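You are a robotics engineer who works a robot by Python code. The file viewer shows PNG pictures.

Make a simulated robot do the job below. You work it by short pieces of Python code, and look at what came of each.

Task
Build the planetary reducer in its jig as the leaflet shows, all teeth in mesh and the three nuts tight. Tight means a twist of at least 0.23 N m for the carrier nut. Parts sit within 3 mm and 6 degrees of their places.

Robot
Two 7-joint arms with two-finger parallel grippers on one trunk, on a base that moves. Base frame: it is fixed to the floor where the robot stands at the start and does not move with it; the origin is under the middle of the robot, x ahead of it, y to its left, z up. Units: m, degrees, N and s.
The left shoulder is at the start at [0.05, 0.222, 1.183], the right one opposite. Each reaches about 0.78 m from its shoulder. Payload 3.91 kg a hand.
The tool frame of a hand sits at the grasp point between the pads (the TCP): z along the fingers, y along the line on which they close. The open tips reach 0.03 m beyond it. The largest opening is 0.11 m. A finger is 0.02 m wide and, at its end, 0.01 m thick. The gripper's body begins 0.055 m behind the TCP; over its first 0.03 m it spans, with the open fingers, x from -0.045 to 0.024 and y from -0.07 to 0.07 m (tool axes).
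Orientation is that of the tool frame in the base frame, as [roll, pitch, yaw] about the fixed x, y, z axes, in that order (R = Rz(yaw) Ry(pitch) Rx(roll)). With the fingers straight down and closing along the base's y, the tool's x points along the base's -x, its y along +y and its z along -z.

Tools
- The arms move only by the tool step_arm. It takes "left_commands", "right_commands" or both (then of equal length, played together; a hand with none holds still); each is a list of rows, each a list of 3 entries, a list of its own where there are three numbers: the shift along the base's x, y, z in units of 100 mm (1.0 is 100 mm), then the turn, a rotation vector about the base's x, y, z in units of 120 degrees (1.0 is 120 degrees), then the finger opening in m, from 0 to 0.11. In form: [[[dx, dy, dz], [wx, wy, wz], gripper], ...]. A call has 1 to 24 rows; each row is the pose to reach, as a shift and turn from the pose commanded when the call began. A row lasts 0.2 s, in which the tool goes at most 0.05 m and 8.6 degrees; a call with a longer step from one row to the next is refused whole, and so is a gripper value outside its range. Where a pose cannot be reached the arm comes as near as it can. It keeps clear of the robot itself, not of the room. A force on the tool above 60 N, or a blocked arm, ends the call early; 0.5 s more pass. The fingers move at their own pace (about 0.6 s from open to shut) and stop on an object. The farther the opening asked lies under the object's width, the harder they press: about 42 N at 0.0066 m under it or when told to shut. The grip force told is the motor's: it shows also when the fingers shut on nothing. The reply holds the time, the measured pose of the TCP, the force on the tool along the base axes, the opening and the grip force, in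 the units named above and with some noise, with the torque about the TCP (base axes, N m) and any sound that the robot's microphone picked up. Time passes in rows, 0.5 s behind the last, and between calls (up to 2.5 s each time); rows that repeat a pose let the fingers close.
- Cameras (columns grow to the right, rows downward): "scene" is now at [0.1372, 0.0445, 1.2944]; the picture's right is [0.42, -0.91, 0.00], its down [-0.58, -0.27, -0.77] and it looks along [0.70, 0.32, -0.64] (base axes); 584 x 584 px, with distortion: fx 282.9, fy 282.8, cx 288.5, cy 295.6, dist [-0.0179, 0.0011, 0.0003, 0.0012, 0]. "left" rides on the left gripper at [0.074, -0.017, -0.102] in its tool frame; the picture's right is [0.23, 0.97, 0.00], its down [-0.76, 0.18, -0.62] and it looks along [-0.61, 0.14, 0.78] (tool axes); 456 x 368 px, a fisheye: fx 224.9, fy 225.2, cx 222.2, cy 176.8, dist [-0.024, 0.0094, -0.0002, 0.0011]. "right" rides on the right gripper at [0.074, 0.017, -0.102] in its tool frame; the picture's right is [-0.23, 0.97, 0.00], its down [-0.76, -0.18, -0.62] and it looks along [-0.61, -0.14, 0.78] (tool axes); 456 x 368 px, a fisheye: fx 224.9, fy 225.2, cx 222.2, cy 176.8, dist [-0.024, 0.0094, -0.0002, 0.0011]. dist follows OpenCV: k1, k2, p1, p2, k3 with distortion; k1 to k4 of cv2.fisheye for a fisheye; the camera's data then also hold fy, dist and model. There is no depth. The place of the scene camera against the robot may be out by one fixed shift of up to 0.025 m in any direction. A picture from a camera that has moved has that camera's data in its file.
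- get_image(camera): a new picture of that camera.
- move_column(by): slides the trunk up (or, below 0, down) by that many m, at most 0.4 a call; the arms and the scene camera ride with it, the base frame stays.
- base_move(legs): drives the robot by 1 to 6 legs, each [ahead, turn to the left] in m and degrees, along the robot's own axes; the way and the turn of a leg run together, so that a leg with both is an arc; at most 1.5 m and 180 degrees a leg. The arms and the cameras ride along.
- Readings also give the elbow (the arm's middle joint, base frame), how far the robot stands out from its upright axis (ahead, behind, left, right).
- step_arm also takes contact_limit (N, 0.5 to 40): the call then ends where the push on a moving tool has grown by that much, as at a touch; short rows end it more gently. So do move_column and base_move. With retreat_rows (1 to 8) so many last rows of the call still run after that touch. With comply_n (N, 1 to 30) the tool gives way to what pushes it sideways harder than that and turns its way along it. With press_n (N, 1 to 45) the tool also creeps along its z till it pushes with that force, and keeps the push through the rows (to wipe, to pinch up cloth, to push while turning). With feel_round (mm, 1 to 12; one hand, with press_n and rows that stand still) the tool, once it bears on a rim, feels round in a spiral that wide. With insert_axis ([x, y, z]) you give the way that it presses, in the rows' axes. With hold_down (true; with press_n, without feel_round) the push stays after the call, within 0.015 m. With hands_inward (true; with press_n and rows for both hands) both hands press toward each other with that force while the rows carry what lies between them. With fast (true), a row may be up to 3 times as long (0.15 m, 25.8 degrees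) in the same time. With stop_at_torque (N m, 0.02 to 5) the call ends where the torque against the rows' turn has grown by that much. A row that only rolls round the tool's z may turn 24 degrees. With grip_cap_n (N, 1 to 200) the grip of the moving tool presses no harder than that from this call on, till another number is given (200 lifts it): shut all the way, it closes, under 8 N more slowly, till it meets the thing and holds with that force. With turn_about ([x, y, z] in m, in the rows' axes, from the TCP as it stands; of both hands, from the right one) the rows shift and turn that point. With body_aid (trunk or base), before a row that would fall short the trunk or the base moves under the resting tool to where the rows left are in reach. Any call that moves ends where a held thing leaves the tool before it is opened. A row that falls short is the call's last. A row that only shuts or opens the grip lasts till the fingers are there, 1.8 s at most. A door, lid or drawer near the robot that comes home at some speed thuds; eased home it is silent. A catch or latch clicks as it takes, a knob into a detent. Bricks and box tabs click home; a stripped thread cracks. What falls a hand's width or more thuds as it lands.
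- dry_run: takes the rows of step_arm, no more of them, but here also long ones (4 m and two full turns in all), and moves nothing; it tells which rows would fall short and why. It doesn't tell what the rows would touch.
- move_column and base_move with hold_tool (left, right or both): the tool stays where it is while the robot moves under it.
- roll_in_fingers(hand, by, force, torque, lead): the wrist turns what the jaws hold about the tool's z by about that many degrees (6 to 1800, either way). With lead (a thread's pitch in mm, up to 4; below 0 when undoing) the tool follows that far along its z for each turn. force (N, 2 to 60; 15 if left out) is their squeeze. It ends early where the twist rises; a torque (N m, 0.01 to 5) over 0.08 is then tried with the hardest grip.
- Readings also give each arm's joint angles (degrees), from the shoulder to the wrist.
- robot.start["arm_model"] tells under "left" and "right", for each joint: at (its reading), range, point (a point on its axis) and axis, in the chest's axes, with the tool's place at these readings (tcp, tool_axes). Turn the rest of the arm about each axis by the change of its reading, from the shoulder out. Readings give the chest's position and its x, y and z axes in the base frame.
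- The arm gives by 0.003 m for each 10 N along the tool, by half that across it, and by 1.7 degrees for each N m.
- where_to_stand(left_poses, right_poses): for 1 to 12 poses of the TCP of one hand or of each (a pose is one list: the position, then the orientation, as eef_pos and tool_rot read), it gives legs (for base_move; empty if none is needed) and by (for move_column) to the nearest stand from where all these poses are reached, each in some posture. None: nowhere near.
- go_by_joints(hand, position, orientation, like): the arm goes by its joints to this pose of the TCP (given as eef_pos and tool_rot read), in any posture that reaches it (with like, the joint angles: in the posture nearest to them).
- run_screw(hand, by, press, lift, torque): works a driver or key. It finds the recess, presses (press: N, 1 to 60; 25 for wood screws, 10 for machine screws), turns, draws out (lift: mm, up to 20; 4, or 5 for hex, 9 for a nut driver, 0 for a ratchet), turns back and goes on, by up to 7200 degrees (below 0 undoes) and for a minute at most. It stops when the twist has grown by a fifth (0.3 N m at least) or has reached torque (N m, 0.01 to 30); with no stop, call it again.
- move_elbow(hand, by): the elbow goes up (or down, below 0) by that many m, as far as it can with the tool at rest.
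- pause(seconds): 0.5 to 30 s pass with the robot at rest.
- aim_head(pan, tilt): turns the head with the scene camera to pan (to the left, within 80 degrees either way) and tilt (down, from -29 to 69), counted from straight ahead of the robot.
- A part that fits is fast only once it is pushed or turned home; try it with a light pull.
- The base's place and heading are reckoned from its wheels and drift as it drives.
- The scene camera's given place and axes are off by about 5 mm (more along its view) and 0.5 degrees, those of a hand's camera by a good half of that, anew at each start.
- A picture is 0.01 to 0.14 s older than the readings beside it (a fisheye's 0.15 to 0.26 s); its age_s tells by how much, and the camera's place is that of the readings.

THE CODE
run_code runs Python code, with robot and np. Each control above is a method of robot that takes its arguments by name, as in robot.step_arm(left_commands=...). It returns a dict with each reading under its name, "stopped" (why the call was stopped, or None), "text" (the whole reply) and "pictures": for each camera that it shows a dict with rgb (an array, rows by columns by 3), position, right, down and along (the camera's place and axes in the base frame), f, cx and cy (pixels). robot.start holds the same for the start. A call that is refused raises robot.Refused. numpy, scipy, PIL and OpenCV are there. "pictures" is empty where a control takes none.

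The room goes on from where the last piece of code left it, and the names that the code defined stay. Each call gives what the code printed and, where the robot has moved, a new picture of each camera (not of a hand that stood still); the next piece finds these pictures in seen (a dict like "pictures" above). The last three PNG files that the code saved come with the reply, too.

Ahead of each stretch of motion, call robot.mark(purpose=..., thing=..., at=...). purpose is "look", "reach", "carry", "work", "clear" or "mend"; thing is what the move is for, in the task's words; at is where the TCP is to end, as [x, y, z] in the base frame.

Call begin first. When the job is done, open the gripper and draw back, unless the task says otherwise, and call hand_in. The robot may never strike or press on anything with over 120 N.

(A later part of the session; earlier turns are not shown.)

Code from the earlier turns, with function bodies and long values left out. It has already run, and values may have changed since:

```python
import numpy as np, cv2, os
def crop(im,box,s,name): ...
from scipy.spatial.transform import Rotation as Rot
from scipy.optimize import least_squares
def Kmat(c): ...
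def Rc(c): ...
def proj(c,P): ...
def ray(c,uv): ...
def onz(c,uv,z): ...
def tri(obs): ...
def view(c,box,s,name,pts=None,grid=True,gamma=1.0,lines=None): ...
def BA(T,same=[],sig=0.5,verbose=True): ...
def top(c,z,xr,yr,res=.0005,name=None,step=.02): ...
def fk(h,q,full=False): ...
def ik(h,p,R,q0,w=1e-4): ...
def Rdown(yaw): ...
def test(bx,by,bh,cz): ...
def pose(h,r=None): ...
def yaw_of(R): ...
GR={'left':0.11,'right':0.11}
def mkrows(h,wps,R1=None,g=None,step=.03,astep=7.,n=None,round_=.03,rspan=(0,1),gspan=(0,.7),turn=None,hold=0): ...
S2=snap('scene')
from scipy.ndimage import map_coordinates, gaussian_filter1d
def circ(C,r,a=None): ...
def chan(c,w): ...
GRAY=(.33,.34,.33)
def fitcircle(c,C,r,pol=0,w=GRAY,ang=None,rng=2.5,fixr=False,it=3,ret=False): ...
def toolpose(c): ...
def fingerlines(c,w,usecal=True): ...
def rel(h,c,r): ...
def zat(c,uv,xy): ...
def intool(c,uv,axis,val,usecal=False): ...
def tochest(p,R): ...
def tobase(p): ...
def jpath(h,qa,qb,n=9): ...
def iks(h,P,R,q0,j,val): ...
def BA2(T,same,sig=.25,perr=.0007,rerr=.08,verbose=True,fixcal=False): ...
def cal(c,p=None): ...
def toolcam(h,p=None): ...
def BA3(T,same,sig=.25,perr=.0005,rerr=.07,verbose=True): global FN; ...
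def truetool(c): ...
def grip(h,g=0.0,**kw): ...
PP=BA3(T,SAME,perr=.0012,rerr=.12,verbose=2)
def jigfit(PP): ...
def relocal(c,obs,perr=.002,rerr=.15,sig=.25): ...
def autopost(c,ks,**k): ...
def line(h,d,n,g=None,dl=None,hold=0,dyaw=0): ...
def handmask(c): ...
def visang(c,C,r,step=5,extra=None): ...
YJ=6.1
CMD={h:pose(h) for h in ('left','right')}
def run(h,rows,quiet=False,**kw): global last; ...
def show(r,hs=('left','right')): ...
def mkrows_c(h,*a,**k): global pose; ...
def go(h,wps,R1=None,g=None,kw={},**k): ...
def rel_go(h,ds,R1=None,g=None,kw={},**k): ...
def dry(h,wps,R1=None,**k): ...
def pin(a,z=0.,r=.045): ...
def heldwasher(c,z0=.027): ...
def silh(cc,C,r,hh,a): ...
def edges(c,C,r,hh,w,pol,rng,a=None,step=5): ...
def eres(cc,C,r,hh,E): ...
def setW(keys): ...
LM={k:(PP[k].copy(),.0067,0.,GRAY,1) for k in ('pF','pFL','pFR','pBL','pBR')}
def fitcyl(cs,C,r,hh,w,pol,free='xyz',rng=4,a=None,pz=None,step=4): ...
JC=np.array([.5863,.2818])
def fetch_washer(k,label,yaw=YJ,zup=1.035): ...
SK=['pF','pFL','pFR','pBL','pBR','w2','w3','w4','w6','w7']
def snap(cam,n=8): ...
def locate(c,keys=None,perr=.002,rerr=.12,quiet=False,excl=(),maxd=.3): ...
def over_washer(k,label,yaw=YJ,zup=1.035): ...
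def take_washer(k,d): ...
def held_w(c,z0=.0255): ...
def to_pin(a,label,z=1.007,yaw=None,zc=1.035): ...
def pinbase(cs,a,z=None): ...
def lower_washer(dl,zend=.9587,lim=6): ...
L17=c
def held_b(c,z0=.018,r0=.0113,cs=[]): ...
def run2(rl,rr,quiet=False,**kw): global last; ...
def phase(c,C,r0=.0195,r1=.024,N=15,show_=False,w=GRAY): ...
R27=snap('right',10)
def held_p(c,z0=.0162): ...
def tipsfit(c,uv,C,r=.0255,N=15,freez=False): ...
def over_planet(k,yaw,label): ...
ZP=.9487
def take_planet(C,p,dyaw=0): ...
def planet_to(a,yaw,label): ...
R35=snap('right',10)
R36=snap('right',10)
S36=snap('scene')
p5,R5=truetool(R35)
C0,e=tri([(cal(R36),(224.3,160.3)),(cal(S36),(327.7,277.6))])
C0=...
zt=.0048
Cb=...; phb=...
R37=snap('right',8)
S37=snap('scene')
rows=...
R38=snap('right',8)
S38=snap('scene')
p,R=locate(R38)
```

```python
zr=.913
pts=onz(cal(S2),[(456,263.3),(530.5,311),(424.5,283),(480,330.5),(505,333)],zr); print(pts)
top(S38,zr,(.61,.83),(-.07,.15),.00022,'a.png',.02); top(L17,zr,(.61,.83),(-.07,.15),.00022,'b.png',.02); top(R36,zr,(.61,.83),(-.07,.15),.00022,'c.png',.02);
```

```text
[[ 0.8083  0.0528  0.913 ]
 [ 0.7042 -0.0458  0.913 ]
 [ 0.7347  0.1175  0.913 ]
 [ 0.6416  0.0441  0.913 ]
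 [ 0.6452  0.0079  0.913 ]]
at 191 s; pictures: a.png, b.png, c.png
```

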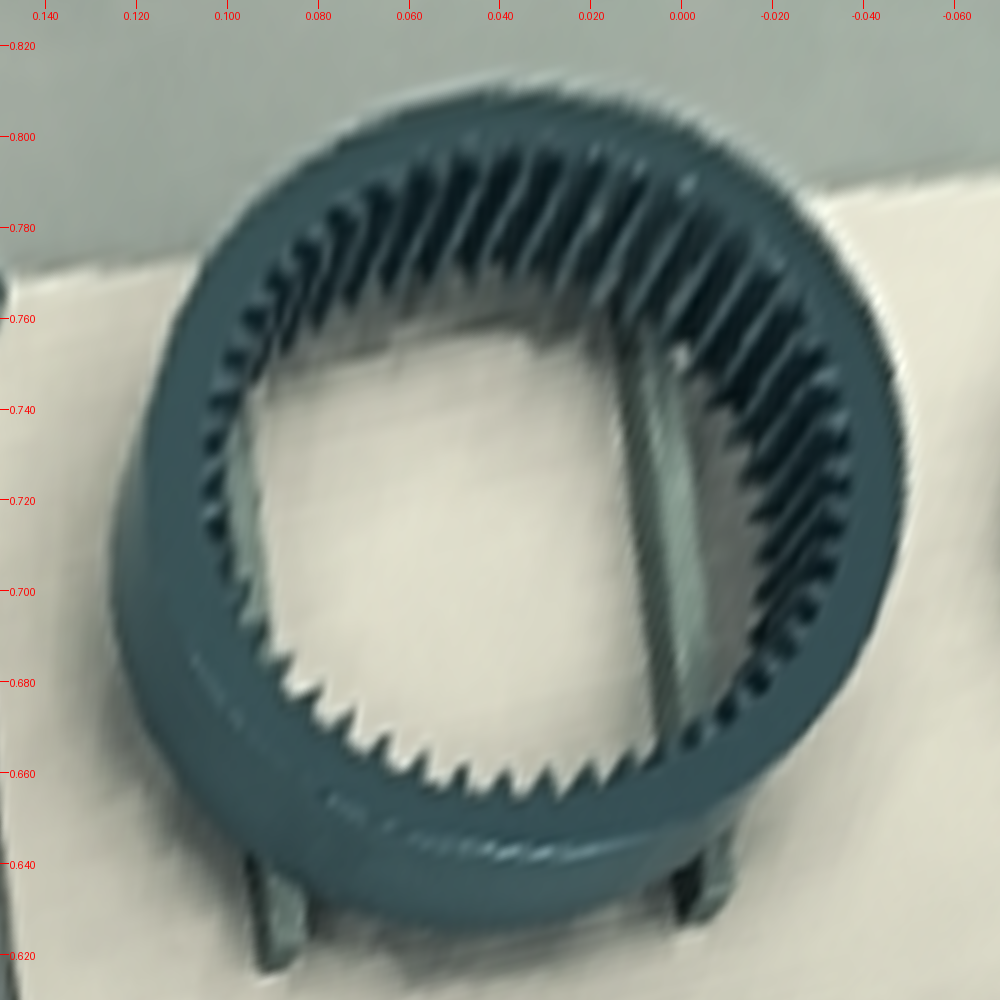

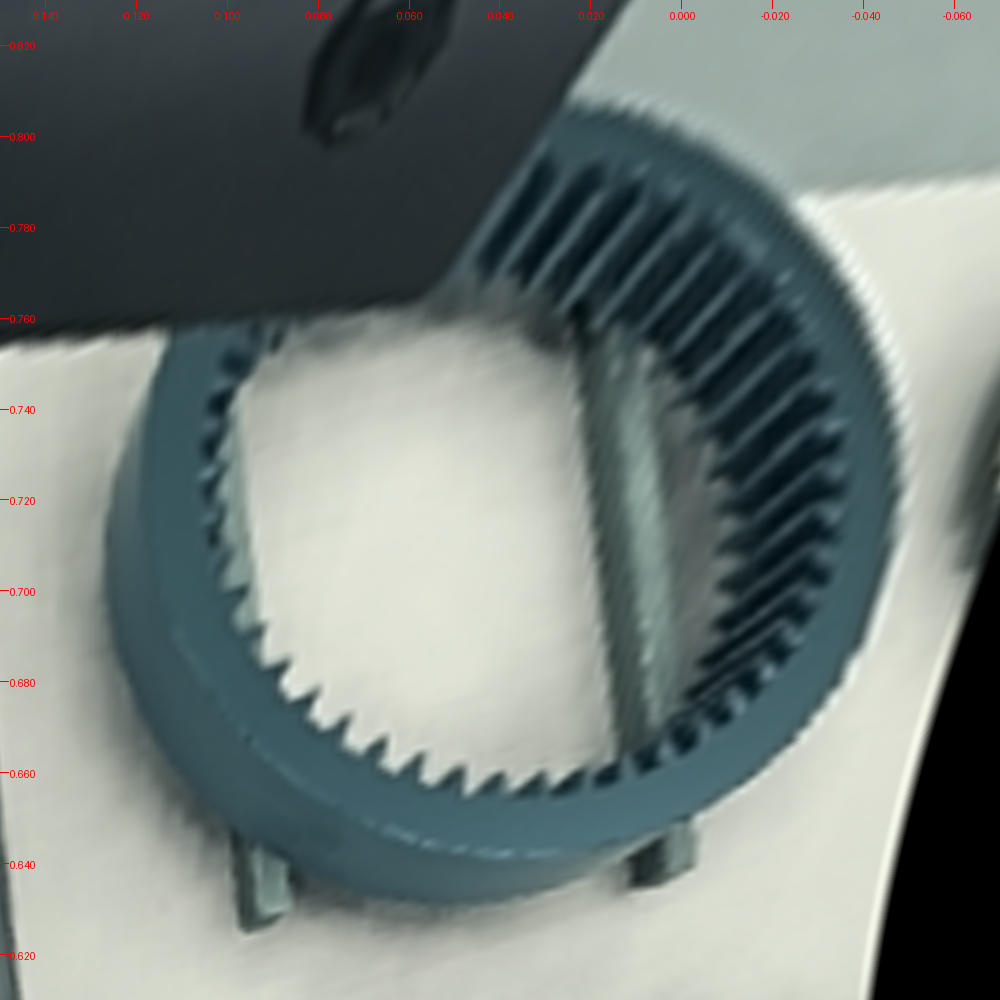

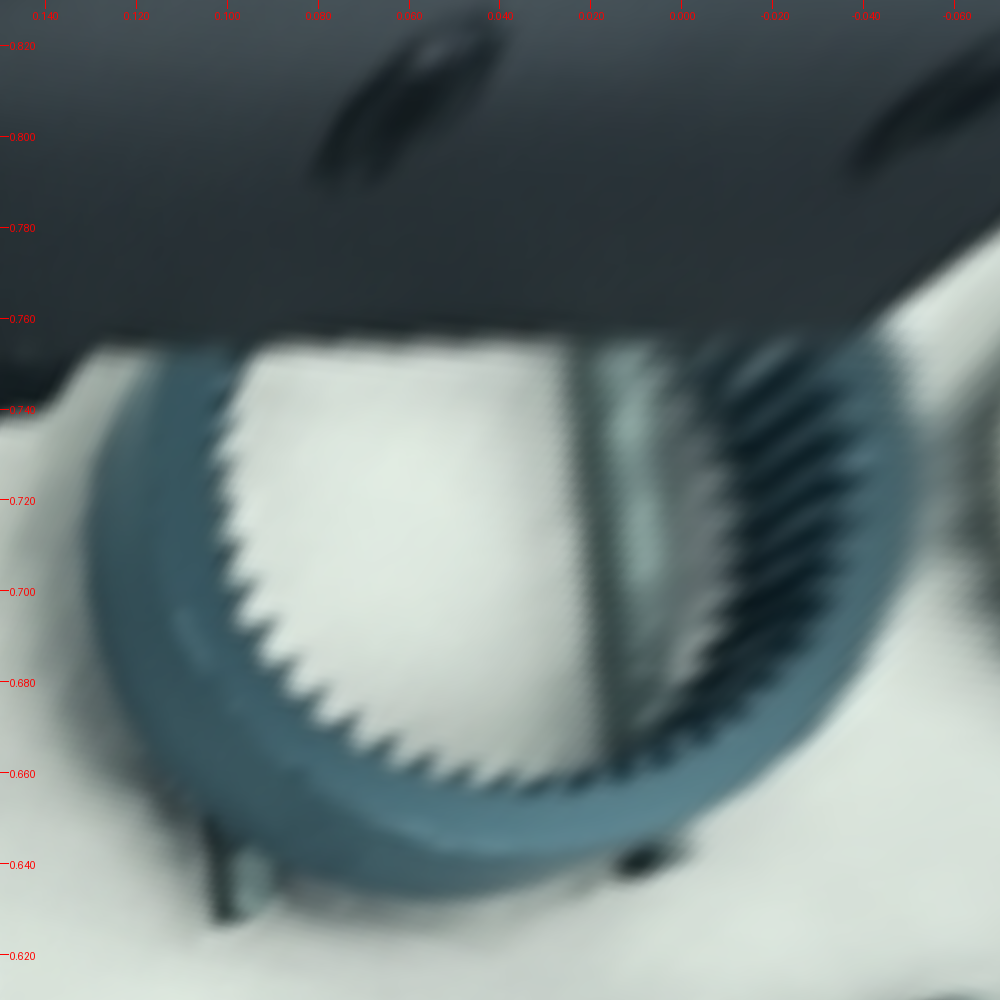

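```python
xr,res,n=fitcyl([S38,L17,R36,R27],[.7255,.0345,.913],.0835,.018,GRAY,-1,free='xyzrh',rng=3,step=2); print(xr,res,n)
tp=np.array([(285,657),(320,685),(353,710),(388,738),(424,757),(466,766),(508,773),(549,770),(594,763),(634,752)])
P=np.c_[.83-tp[:,1]*.00022,.15-tp[:,0]*.00022,np.full(len(tp),.913)]
v=P[:,:2]-xr[:2]; a=np.degrees(np.arctan2(v[:,1],v[:,0]))%360; print(np.linalg.norm(v,axis=1),a,a%8)
php=9.4
for al in (30,150,270):
    A=al+YJ; dp=(php-A+12)%24-12; print('ring tooth phase needed',(A+dp/3+4)%8)
g=xr[:2]+.074*np.array([np.cos(np.radians(96.1)),np.sin(np.radians(96.1))]); gj=JC+.074*np.array([np.cos(np.radians(96.1)),np.sin(np.radians(96.1))]); print(g,gj)
p0=CMD['right'][0]
print(dry('right',[[p0[0],p0[1],1.06],[g[0],g[1],1.0],[g[0],g[1],.923]],Rdown(YJ)))
print(dry('right',[[p0[0],p0[1],1.06],[gj[0],gj[1],1.06],[gj[0],gj[1],.958]],Rdown(YJ)))
```

```text
[0.7239 0.036  0.9153 0.0833 0.0189] 0.23 415
[0.0641 0.0624 0.0619 0.0632 0.0639 0.0635 0.064  0.0637 0.064  0.0646] [126.8797 135.6835 144.0763 153.0484 161.1008 169.5982 178.0086 186.1232 195.1178 203.2371] [6.8797 7.6835 0.0763 1.0484 1.1008 1.5982 2.0086 2.1232 3.1178 3.2371]
ring tooth phase needed 7.200000000000003
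ring tooth phase needed 7.199999999999989
ring tooth phase needed 7.199999999999989
[0.7161 0.1096] [0.5784 0.3554]
every row is in reach
every row is in reach
at 191 s; pictures: scene
```

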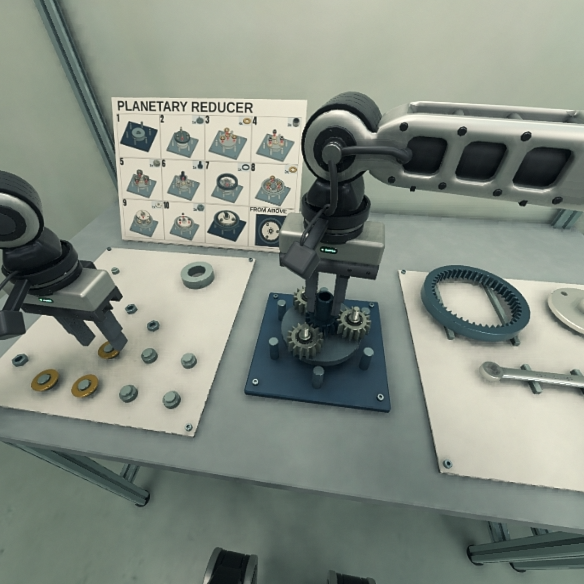

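```python
robot.mark(purpose="clear",thing="sun gear",at=[0.587,0.283,1.05])
grip('right',.032,quiet=True)
g=xr[:2]+.074*np.array([np.cos(np.radians(97)),np.sin(np.radians(97))])
robot.mark(purpose="reach",thing="ring gear",at=[g[0],g[1],.924])
p0=CMD['right'][0]
go('right',[[p0[0],p0[1],1.06],[g[0],g[1]+.001,1.04],[g[0],g[1]+.001,.962]],Rdown(7),g=.034,step=.03,round_=.022,hold=1)
R39=snap('right',10); S39=snap('scene'); locate(S39,SK,perr=.0007,rerr=.05); p,R=locate(R39)
print([phase(S39,pin(a,ZP)) for a in (270,30,150)])
print('sun top',fitcyl([S39],np.r_[JC,.9905],.009,0,GRAY,-1,free='xyr',rng=1.5))
view(R39,(0,0,456,240),3,'a.png',pts=proj(cal(R39),[PP[k] for k in PP]),lines=[proj(cal(R39),circ(xr[:3],xr[3]))])
top(R39,.9153,(.63,.79),(-.05,.13),.00015,'b.png',.02); view(S39,(275,265,375,365),9,'c.png',gamma=.6)
```

```text
t 194.9 stopped: None
  right [0.7165, 0.1074, 0.9627] [179.6, -0.5, -172.9] F [0.2, -0.4, -0.5] T [0.0, 0.0, 0.0] w 0.0338 g 0.0 q [86, 35, -90, 77, -92, 87, -139]
   meas-cmd [ 1.6 -3.1  0.7]
located scene {'pF': 0.1, 'pFL': 0.1, 'pFR': 0.0, 'pBL': 0.1, 'pBR': 0.2, 'w3': 0.1, 'w4': 0.1, 'w7': 0.1} [0.  0.1 0.1] [ 0.01 -0.01  0.01] [0.04 0.04]
located right {'pBR': 0.2} [-1.1  0.1 -1. ] [ 0.01 -0.01 -0.02] [0.18 0.  ]
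 true tool [0.7154 0.1075 0.9617] [ 179.61   -0.52 -172.89]
[(np.float64(9.17920007220647), np.float64(13.817379891976834)), (np.float64(7.774130094803589), np.float64(7.863132053461785)), (np.float64(9.458392360925314), np.float64(20.517684678690905))]
sun top (array([0.5859, 0.2806, 0.9905, 0.0093, 0.    ]), 0.2, 80)
at 195 s; pictures: scene, right, a.png, b.png, c.png
```

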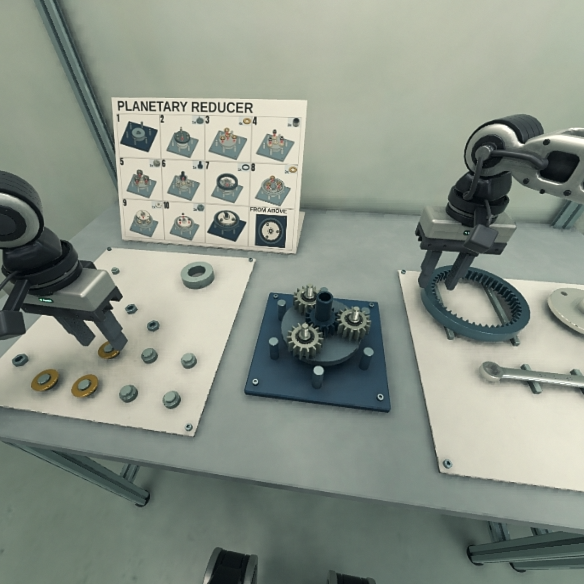

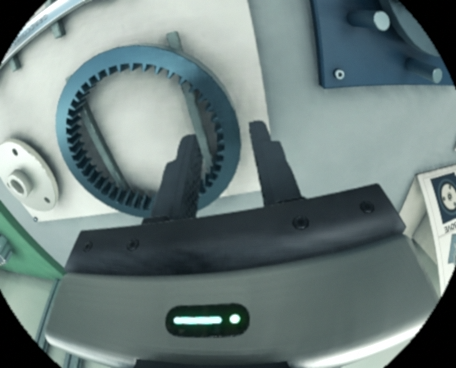

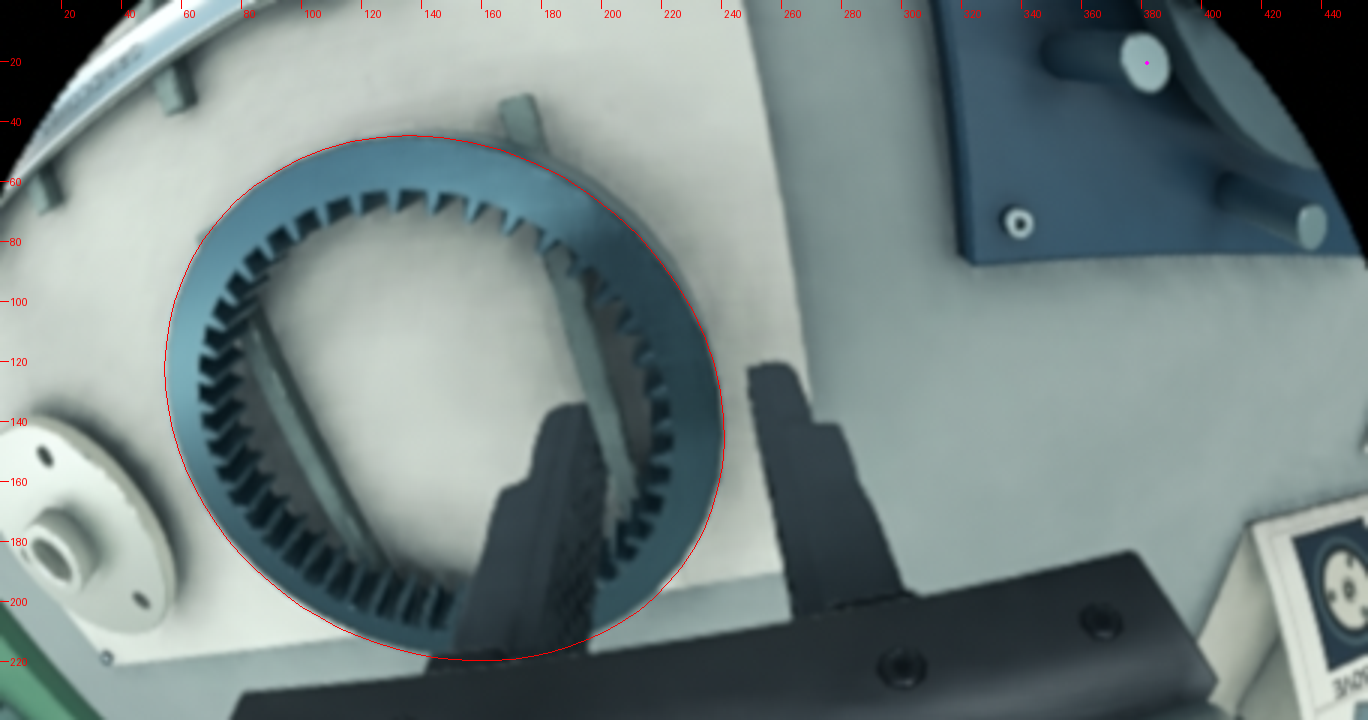

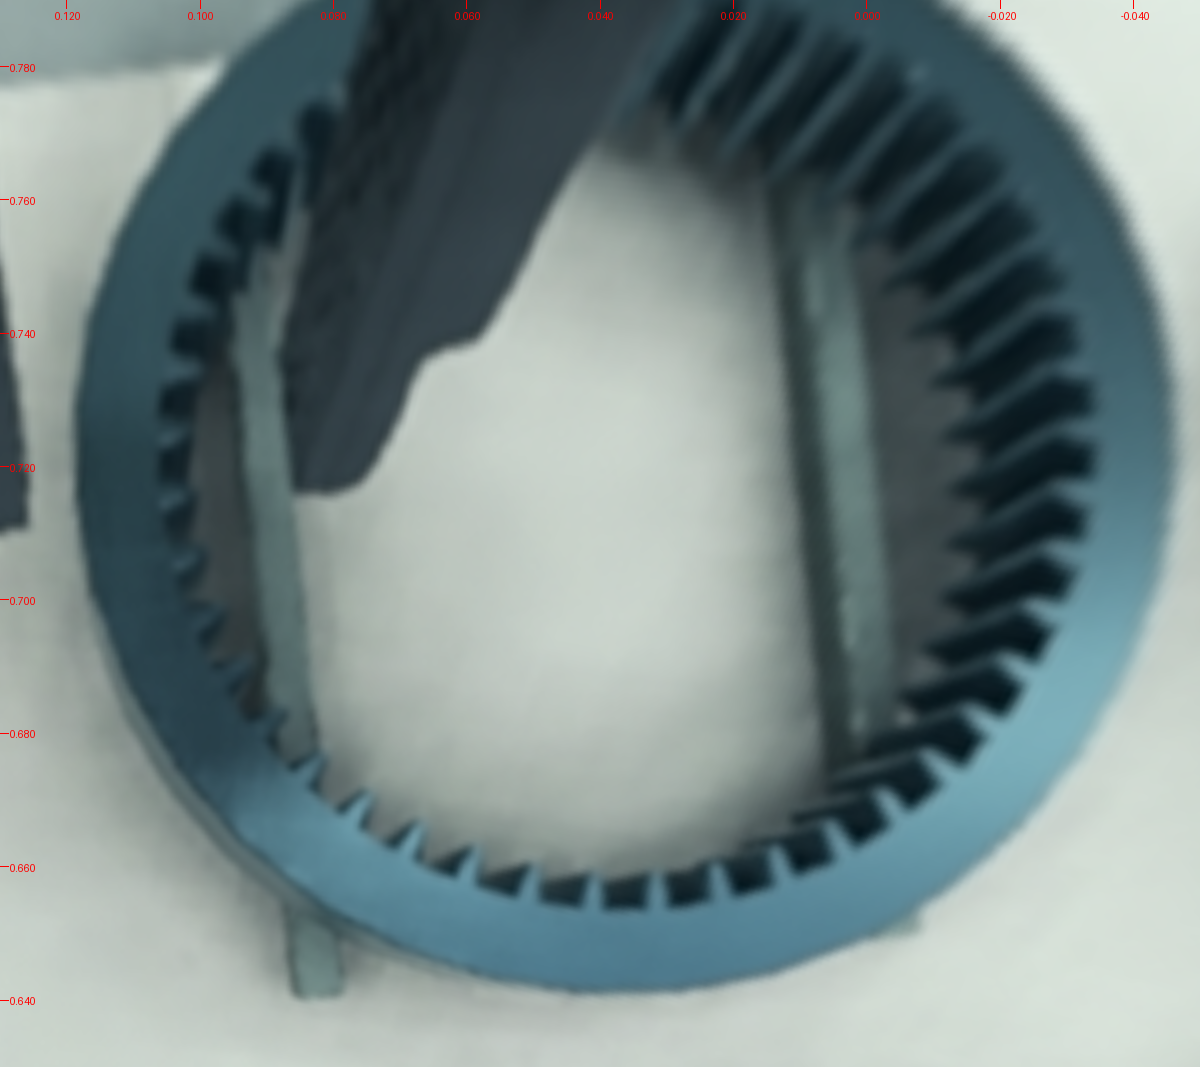

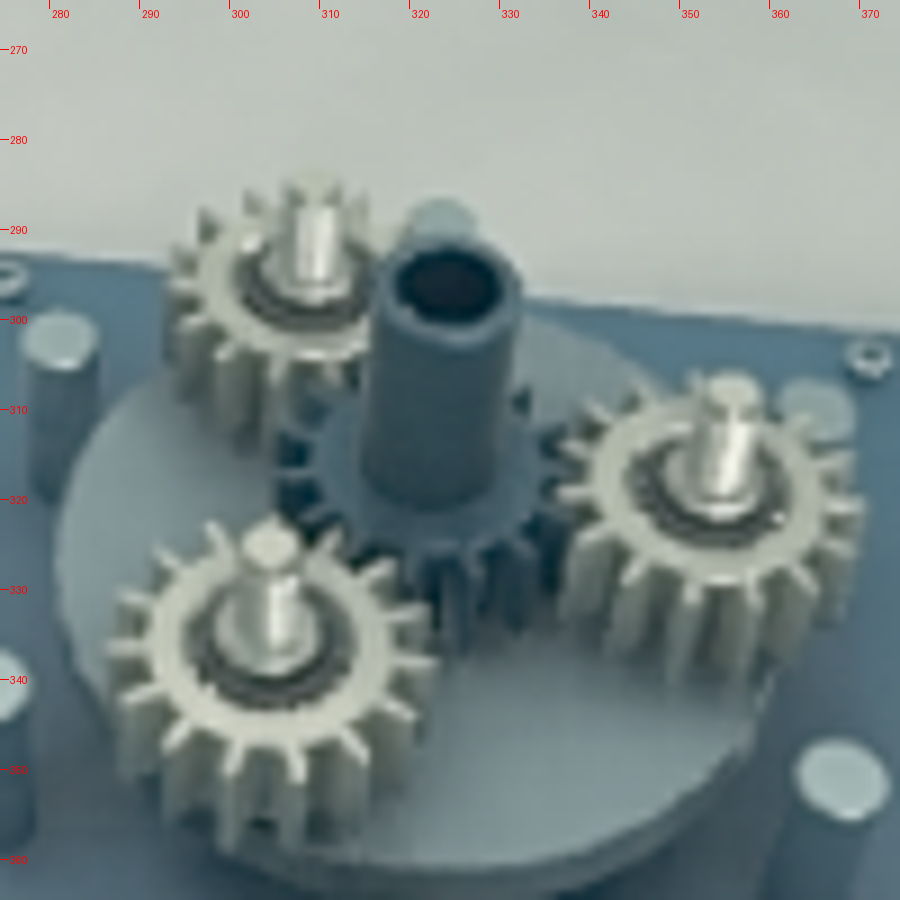

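```python
R39['err']=np.zeros(6); print(relocal(R39,[(PP['pBR'],(381.3,20.3))]+[(np.r_[JC+.0772*np.array([np.cos(np.radians(YJ)),np.sin(np.radians(YJ))]),.929],(436.3,75.3))]))
p,R=truetool(R39); print(p)
x,res,n=fitcyl([R39],xr[:3],.0835,.019,GRAY,-1,free='xyz',rng=3,step=2); print(x,res,n)
x2,res,n=fitcyl([R39,S39,L17],x[:3],.0835,.019,GRAY,-1,free='xyzrh',rng=2,step=2); print(x2,res,n)
x3,res,n=fitcyl([R39],x[:3],.0712,0,GRAY,-1,free='xyr',rng=2,a=np.r_[150:300:1.]); print(x3,res,n)
print(phase(R39,x[:3],.066,.070,45))
a=np.arange(0,360,.25); u=proj(cal(R39),circ(x[:3],.068,a)); pr=map_coordinates(chan(R39,GRAY),[u[:,1],u[:,0]],order=3)
from scipy.signal import find_peaks
pk,_=find_peaks(gaussian_filter1d(pr,2),prominence=12); print(a[pk],a[pk]%8)
print('ring in tool',R.T@(x[:3]-p))
```

```text
(array([-0.9, -2. ,  1.9]), array([-0.01,  0.08, -0.  ]), np.float64(0.18))
[0.7157 0.1056 0.9646]
[0.7246 0.0336 0.9163 0.0835 0.019 ] 0.11 140
[0.7239 0.0344 0.918  0.0824 0.0244] 0.21 270
[0.7252 0.0337 0.9163 0.0711 0.    ] 0.12 112
(np.float64(0.2528891207277696), np.float64(11.298709041835437))
[ 39.5   48.    55.75  64.    72.    80.25  88.5   96.5  104.5  109.25 119.75 140.5  143.75 147.75 152.   160.   168.   176.   184.25 192.25 200.25
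 208.5  216.5  224.5  232.5  240.5  248.75 256.5  264.25 272.25 280.   288.5  296.25 304.25 312.   320.   327.75 335.5  343.5 ] [7.5  0.   7.75 0.   0.   0.25 0.5  0.5  0.5  5.25 7.75 4.5  7.75 3.75 0.   0.   0.   0.   0.25 0.25 0.25 0.5  0.5  0.5  0.5  0.5  0.75 0.5  0.25
 0.25 0.   0.5  0.25 0.25 0.   0.   7.75 7.5  7.5 ]
ring in tool [-0.0003 -0.0729  0.0478]
at 195 s; pictures: none, as the robot has not moved
```

```python
tgt=np.r_[x[:2]+.074*np.array([np.cos(np.radians(96.25)),np.sin(np.radians(96.25))]),x[2]+.0125]; d=tgt-p; print(d*1000)
Rcorr=Rdown(6.25)@R.T
p0=CMD['right'][0]
r=go('right',[p0+[d[0],d[1],-.012],p0+d],Rcorr@CMD['right'][1],g=.030,n=7,rspan=(0,.4),round_=.008,kw=dict(contact_limit=8))
r=grip('right',0.0)
R40=snap('right',10)
robot.mark(purpose="carry",thing="ring gear",at=[.578,.355,.96])
r=rel_go('right',[[0,0,.022]],n=5,hold=2)
R41=snap('right',10); S41=snap('scene'); locate(S41,SK,perr=.0007,rerr=.05)
view(R40,(0,0,456,240),3,'a.png');view(R41,(0,0,456,240),3,'b.png'); view(S41,(400,220,560,360),7,'c.png')
```

```text
[  0.8719   1.5682 -35.853 ]
t 196.9 stopped: None
  right [0.7158, 0.1115, 0.9269] [-179.8, 0.1, -174.0] F [-0.2, 1.0, 1.1] T [-0.04, -0.01, -0.01] w 0.0297 g 0.0 q [82, 34, -91, 76, -95, 83, -138]
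   meas-cmd [ 0.  -0.5  0.8]
t 197.9 stopped: None
  right [0.7158, 0.1111, 0.9271] [-179.8, 0.0, -174.0] F [0.1, -2.0, 0.0] T [-0.07, -0.02, 0.05] w 0.0195 g 42.0 q [82, 34, -91, 76, -95, 84, -138]
   meas-cmd [ 0.  -0.9  1. ]
t 200.1 stopped: None
  right [0.7163, 0.1119, 0.9483] [180.0, 0.0, -173.8] F [-0.1, 0.2, -10.9] T [0.83, 0.1, -0.01] w 0.0192 g 42.3 q [86, 34, -91, 77, -93, 85, -138]
   meas-cmd [ 0.5 -0.1  0.2]
located scene {'pF': 0.1, 'pFL': 0.1, 'pFR': 0.01, 'pBL': 0.1, 'pBR': 0.2, 'w3': 0.1, 'w4': 0.1, 'w7': 0.2} [0.1 0.1 0. ] [ 0.01 -0.01  0.01] [0.01 0.05]
at 200 s; pictures: scene, right, a.png, b.png, c.png
```

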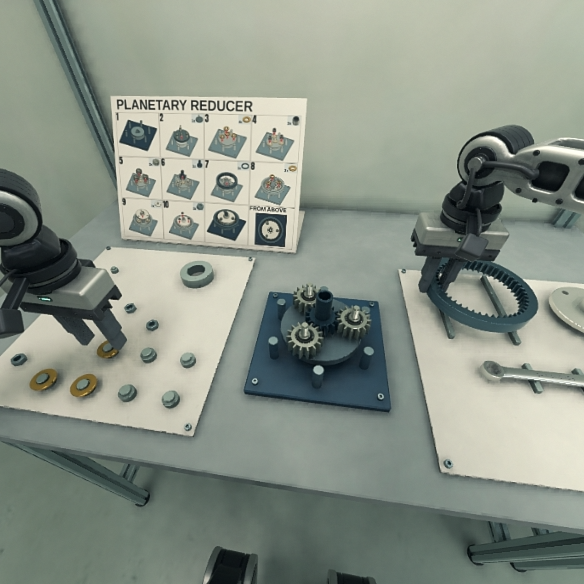

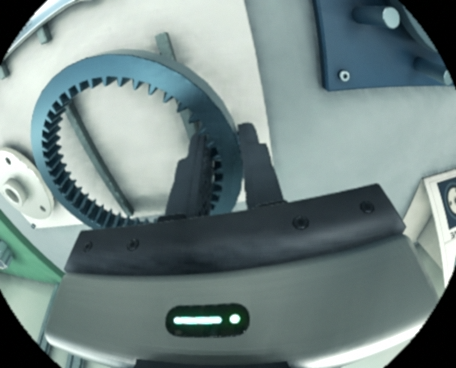

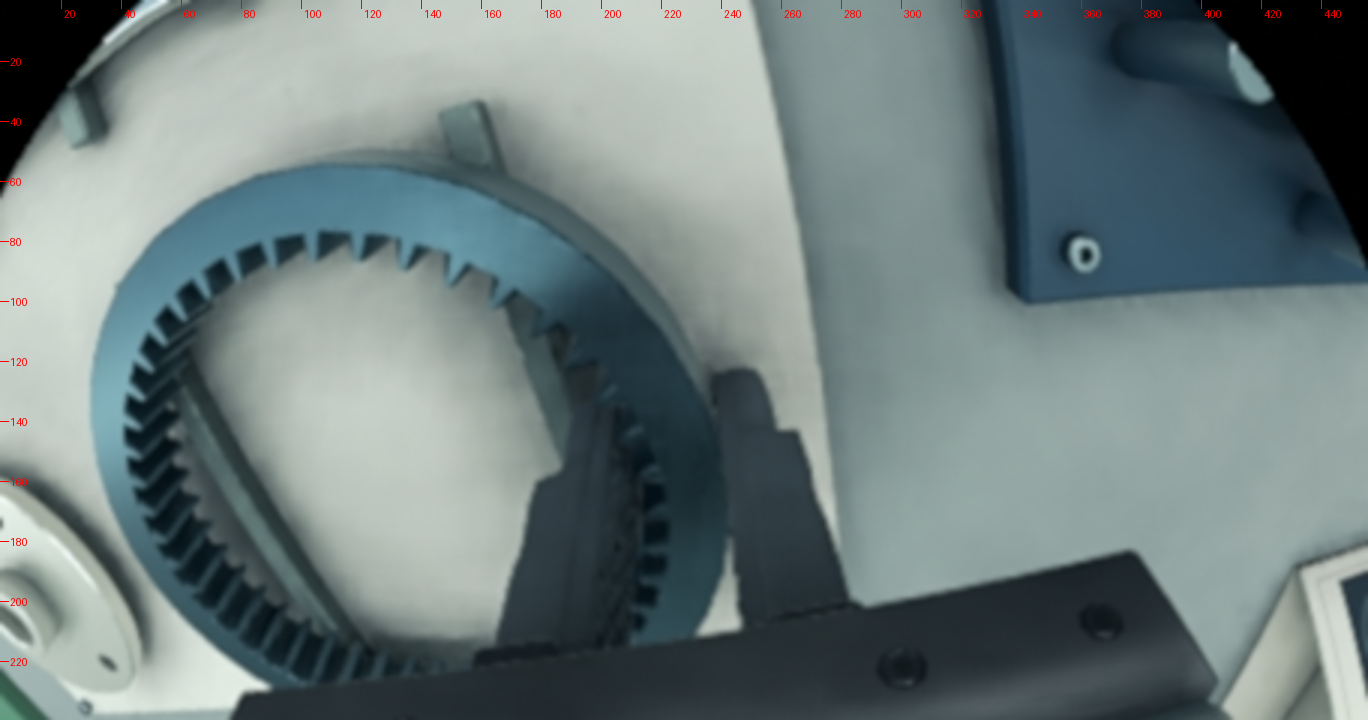

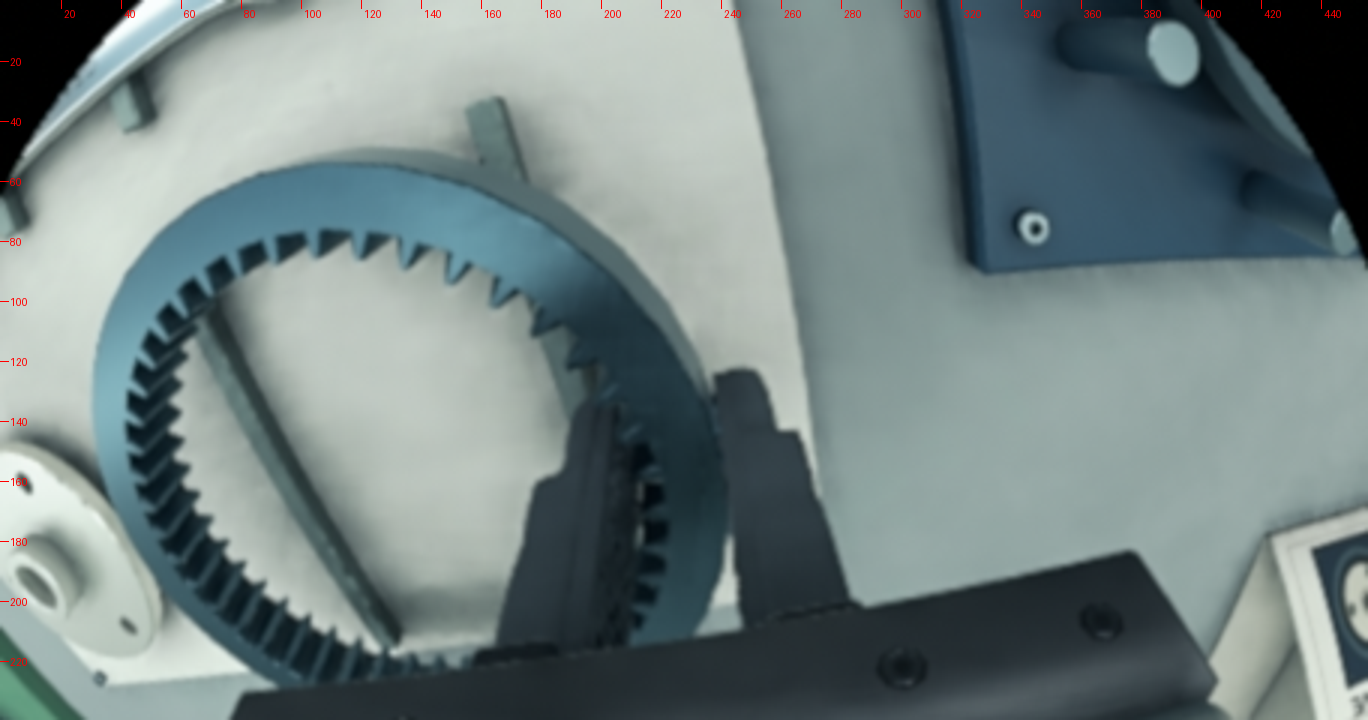

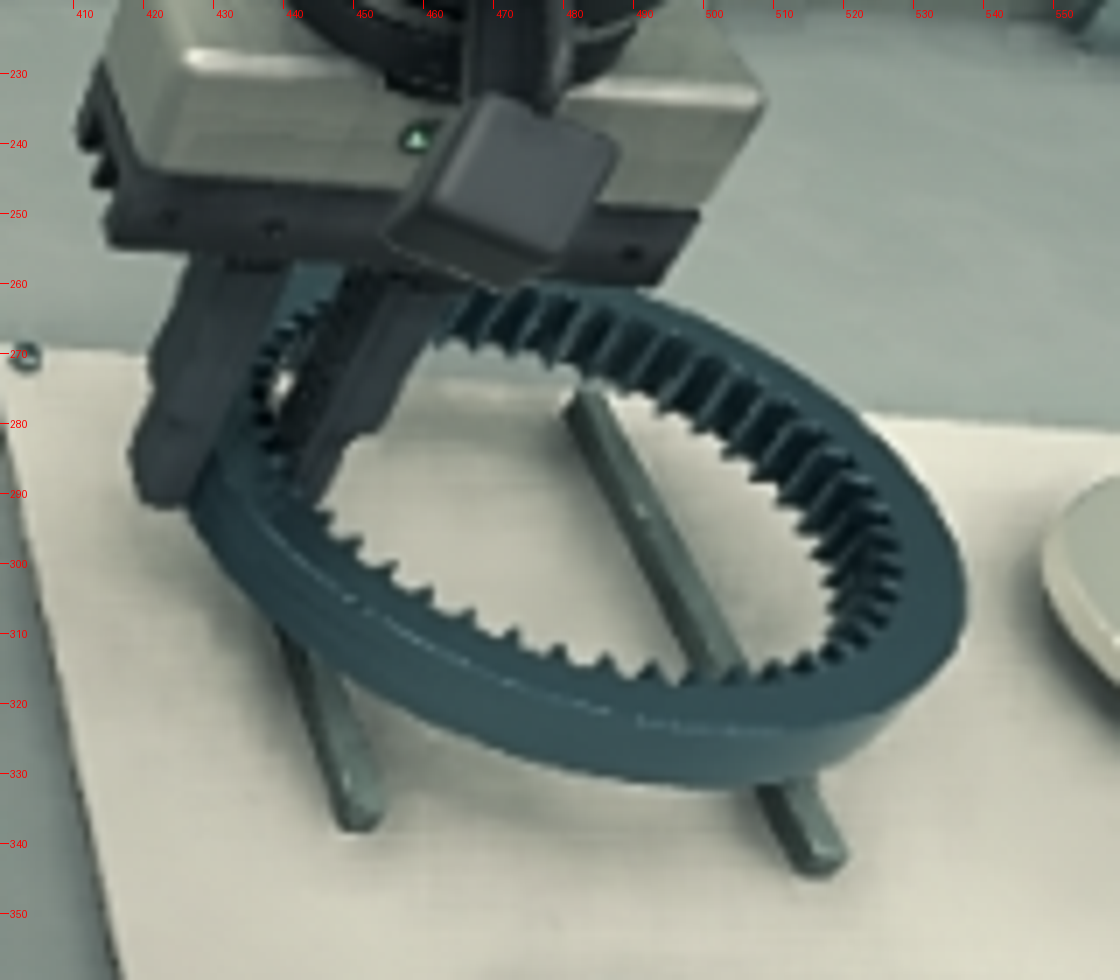

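```python
def fitring(cs,C,n0=(0,0),r=.0835,hh=.019,root=True,rng=3):
    """centre of top face and tilt (slopes dz/dx, dz/dy) from the outer silhouette"""
    x=np.r_[C,n0].astype(float)
    def pts(cc,x,a):
        P=silh(cc,x[:3],r,hh,a); P[:,2]+=(P[:,:2]-x[:2])@x[3:5]; return P
    for it in range(4):
        Es=[]
        for c in cs:
            cc=cal(c); a=visang(c,x[:3],r,2); P=pts(cc,x,a); u=proj(cc,P); N=np.c_[np.cos(np.radians(a)),np.sin(np.radians(a)),0*a]; Tn=np.c_[-N[:,1],N[:,0],0*a]
            t=proj(cc,P+Tn*.0002)-u; t/=np.linalg.norm(t,axis=1)[:,None]; n=np.c_[t[:,1],-t[:,0]]; n*=np.sign((n*(proj(cc,P+N*.0005)-u)).sum(1))[:,None]
            s=np.arange(-rng-1,rng+1.01,.1); X=u[:,None,:]+s[None,:,None]*n[:,None,:]
            g=np.abs(gaussian_filter1d(map_coordinates(chan(c,GRAY),[X[...,1],X[...,0]],order=3,mode='nearest'),4,axis=1,order=1)); g[:,:10]=0;g[:,-10:]=0
            j=g.argmax(1); ok=(j>10)&(j<len(s)-11)&(g.max(1)>.5); Es.append((cc,a[ok],(u+s[j][:,None]*n)[ok],n[ok]))
        f=lambda y:np.concatenate([((proj(cc,pts(cc,y,a))-E)*n).sum(1) for cc,a,E,n in Es])
        s_=least_squares(f,x,x_scale=[.001]*3+[.01]*2,loss='cauchy',f_scale=.3); x=s_.x; rng=max(1.3,rng*.6)
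    print(' ring',x[:3],'slopes deg',np.round(np.degrees(x[3:]),2),round(float(np.median(np.abs(s_.fun))),2),len(s_.fun)); return x
for c in (R40,R41):
    p,R=truetool(c); y=fitring([c],p+R@[0,-.074,.0125]); print('  in tool',R.T@(y[:3]-p), 'tool slopes',np.degrees(-R[:2,2]/R[2,2]),phase(c,y[:3],.066,.070,45),yaw_of(R))
RINGT=R.T@(y[:3]-p)
yawR=yaw_of(CMD['right'][1])-1.05
t=np.r_[JC,0]-Rdown(yaw_of(R)-1.05)@RINGT; t[2]=.989; t+=[0,.0012,0]; print(t)
p0=CMD['right'][0]
go('right',[[p0[0],p0[1],1.05],[t[0],t[1],1.05],t],Rot.from_euler('z',-1.05,degrees=True).as_matrix()@CMD['right'][1],n=23,round_=.018,hold=1)
R42=snap('right',10); S42=snap('scene'); L42=snap('left',10); locate(S42,SK,perr=.0007,rerr=.05); p,R=locate(R42)
view(R42,(0,0,456,240),3,'a.png',gamma=.7,lines=[proj(cal(R42),circ(v[0],v[1])) for v in LM.values()]); view(S42,(245,240,405,400),7,'b.png',gamma=.7)
```

```text
ring [0.7242 0.0376 0.9156] slopes deg [-0.07 -0.46] 0.09 102
  in tool [-0.0007 -0.0739  0.0118] tool slopes [ 0.0209 -0.1989] (np.float64(0.3869280562500705), np.float64(13.992613999766135)) 6.000000000000024
 ring [0.7247 0.0385 0.9356] slopes deg [-0.4   0.02] 0.1 97
  in tool [-0.0004 -0.0739  0.0127] tool slopes [0. 0.] (np.float64(0.4703125186062254), np.float64(11.386973775235179)) 6.199999999999995
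[0.5792 0.3566 0.989 ]
t 205.3 stopped: None
  right [0.5809, 0.3563, 0.9879] [180.0, 0.1, -174.9] F [-0.3, -0.4, -10.7] T [0.8, 0.05, 0.0] w 0.0192 g 41.9 q [89, 2, -91, 83, -91, 89, -99]
   meas-cmd [ 1.7 -0.3 -1.1]
located scene {'pF': 0.19, 'pFL': 0.42, 'pFR': 0.28, 'pBR': 0.29, 'w3': 0.1, 'w4': 0.1, 'w7': 0.11} [0.2 0.  0.1] [-0.   -0.02  0.  ] [0.19 0.05]
located right {'pFL': 0.18, 'pFR': 0.15} [-1.  -1.3 -0.6] [ 0.    0.01 -0.04] [0.05 0.  ]
 true tool [0.5799 0.3551 0.9873] [-179.99    0.09 -174.86]
at 205 s; pictures: scene, right, a.png, b.png
```

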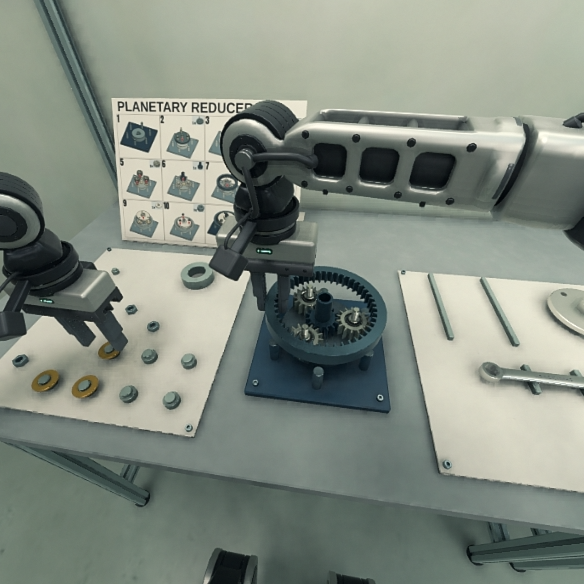

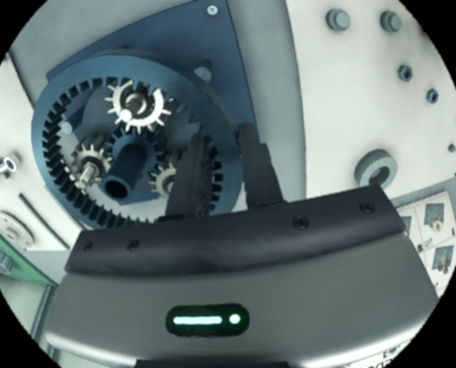

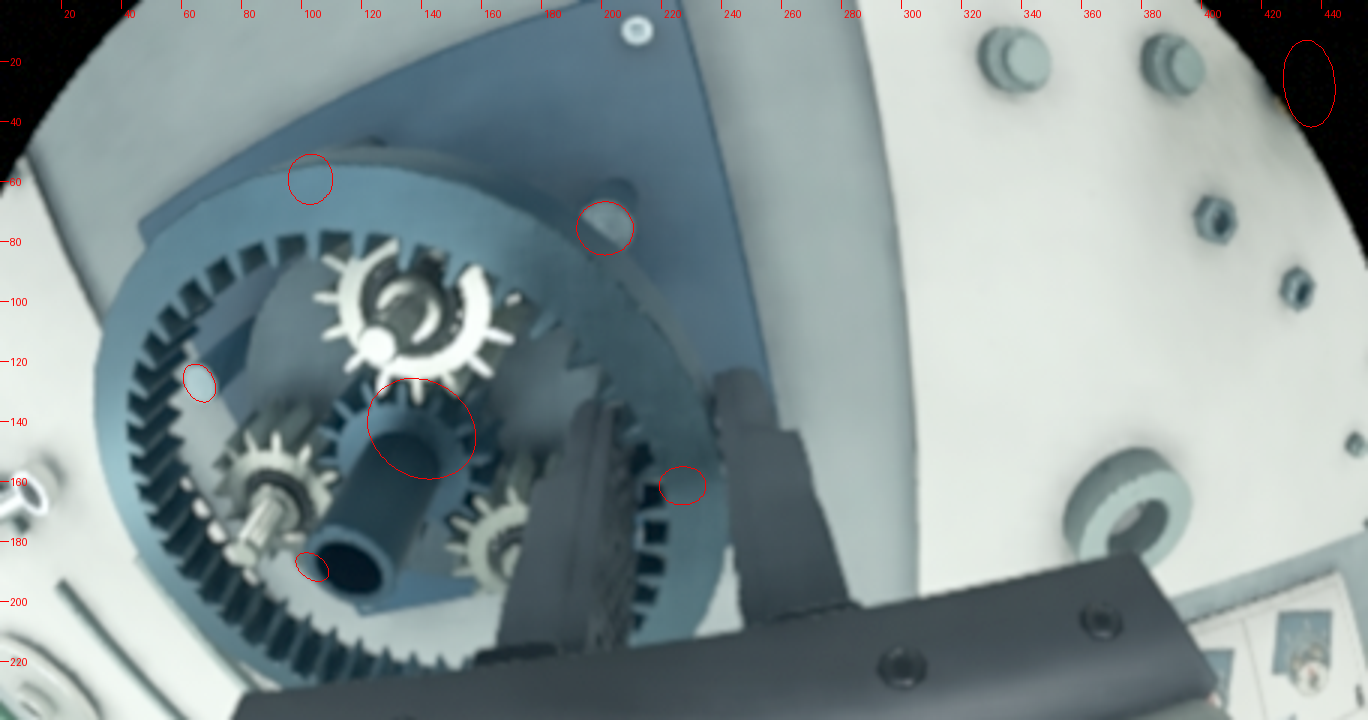

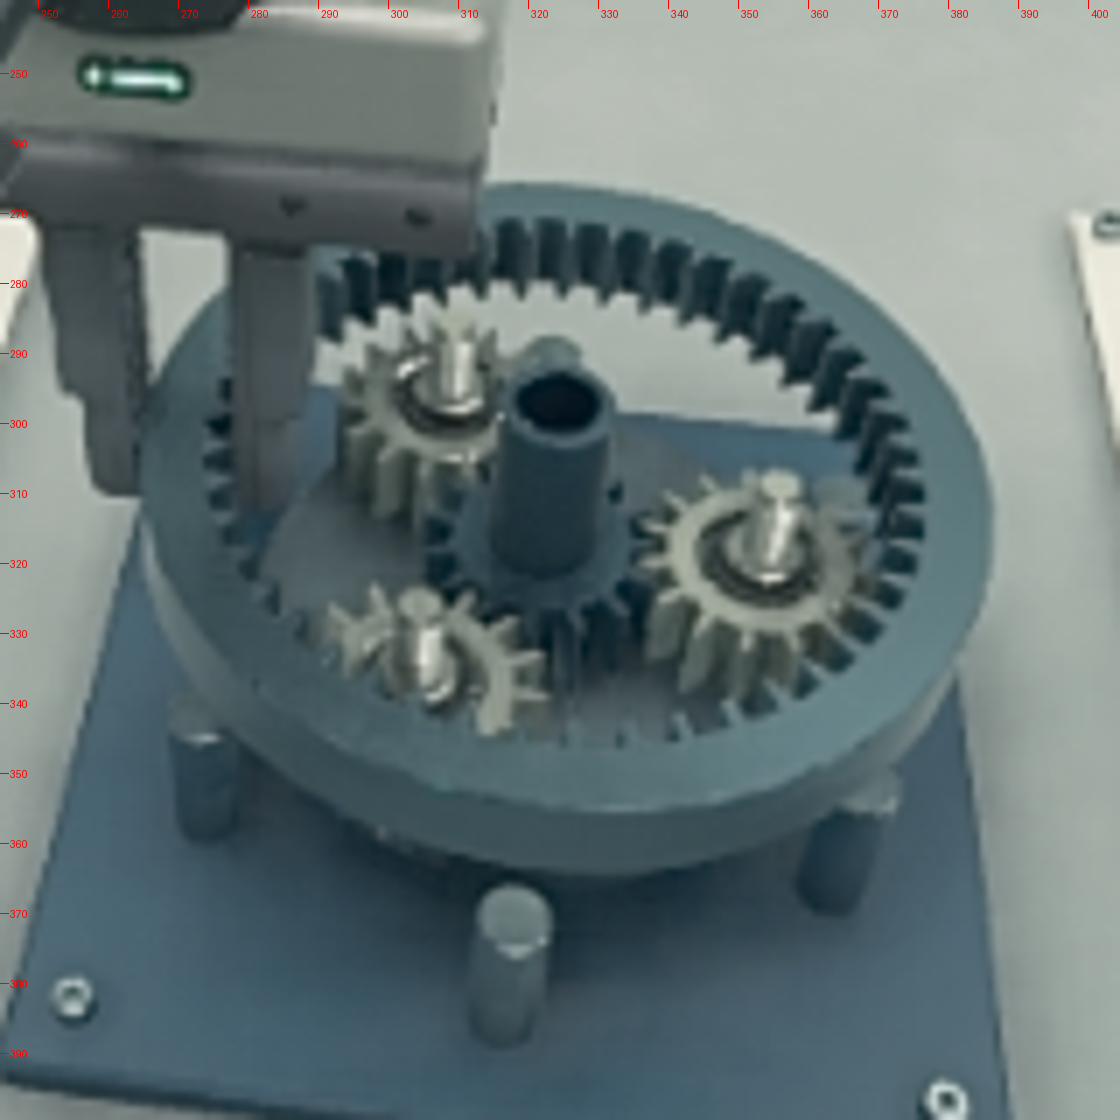

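```python
obs=[(PP['JNL'],(211.7,9.9)),(PP['w5'],(341.3,20.6)),(PP['w6'],(394.7,21.8))]
C,rr,res=fitcircle(R42,PP['pFR'],.0067,pol=1,rng=2); obs.append((PP['pFR'],proj(cal(R42),C)[0]))
xx,res,n=fitcyl([R42],pin(150,.9715),.004,0,GRAY,1,free='xyr',rng=2); print(xx,res); obs.append((pin(150,.9715)+[-.0001,.0003,0],proj(cal(R42),xx[:3])[0]))
print(relocal(R42,obs)); p,R=truetool(R42); print(p,Rot.from_matrix(R).as_euler('xyz',degrees=True))
c0=p+R@RINGT; print('from hand',c0)
y1=fitring([R42],c0); y2=fitring([S42],c0); y3=fitring([R42,S42],c0)
print(phase(R42,y1[:3],.066,.070,45),phase(S42,y3[:3],.066,.070,45))
print([phase(R42,pin(a,ZP)) for a in (270,150)])
view(S42,(245,240,405,400),7,'b.png',gamma=.7,lines=[proj(cal(S42),circ(np.r_[JC,y3[2]],.0835)),proj(cal(S42),circ(np.r_[JC,y3[2]-.019],.0835,np.arange(100,270,4.)))])
```

```text
[0.5451 0.3009 0.9715 0.004  0.    ] 0.22
(array([-1.7, -1.6,  2.1]), array([0.05, 0.39, 0.19]), np.float64(0.62))
[0.5792 0.3556 0.9899] [ 179.5747    0.1466 -174.8079]
from hand [0.5863 0.2821 0.9767]
 ring [0.5864 0.2821 0.9768] slopes deg [0.2 0.6] 0.14 76
 ring [0.5856 0.2808 0.9769] slopes deg [-0.16  0.79] 0.1 157
 ring [0.5864 0.2809 0.976 ] slopes deg [0.21 0.71] 0.2 227
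(np.float64(6.729832299895384), np.float64(11.865063831405767)) (np.float64(6.452710308885175), np.float64(7.788957299172044))
[(np.float64(6.765005577356914), np.float64(6.885672741850289)), (np.float64(9.786467223228062), np.float64(21.318062453999282))]
at 205 s; pictures: b.png
```

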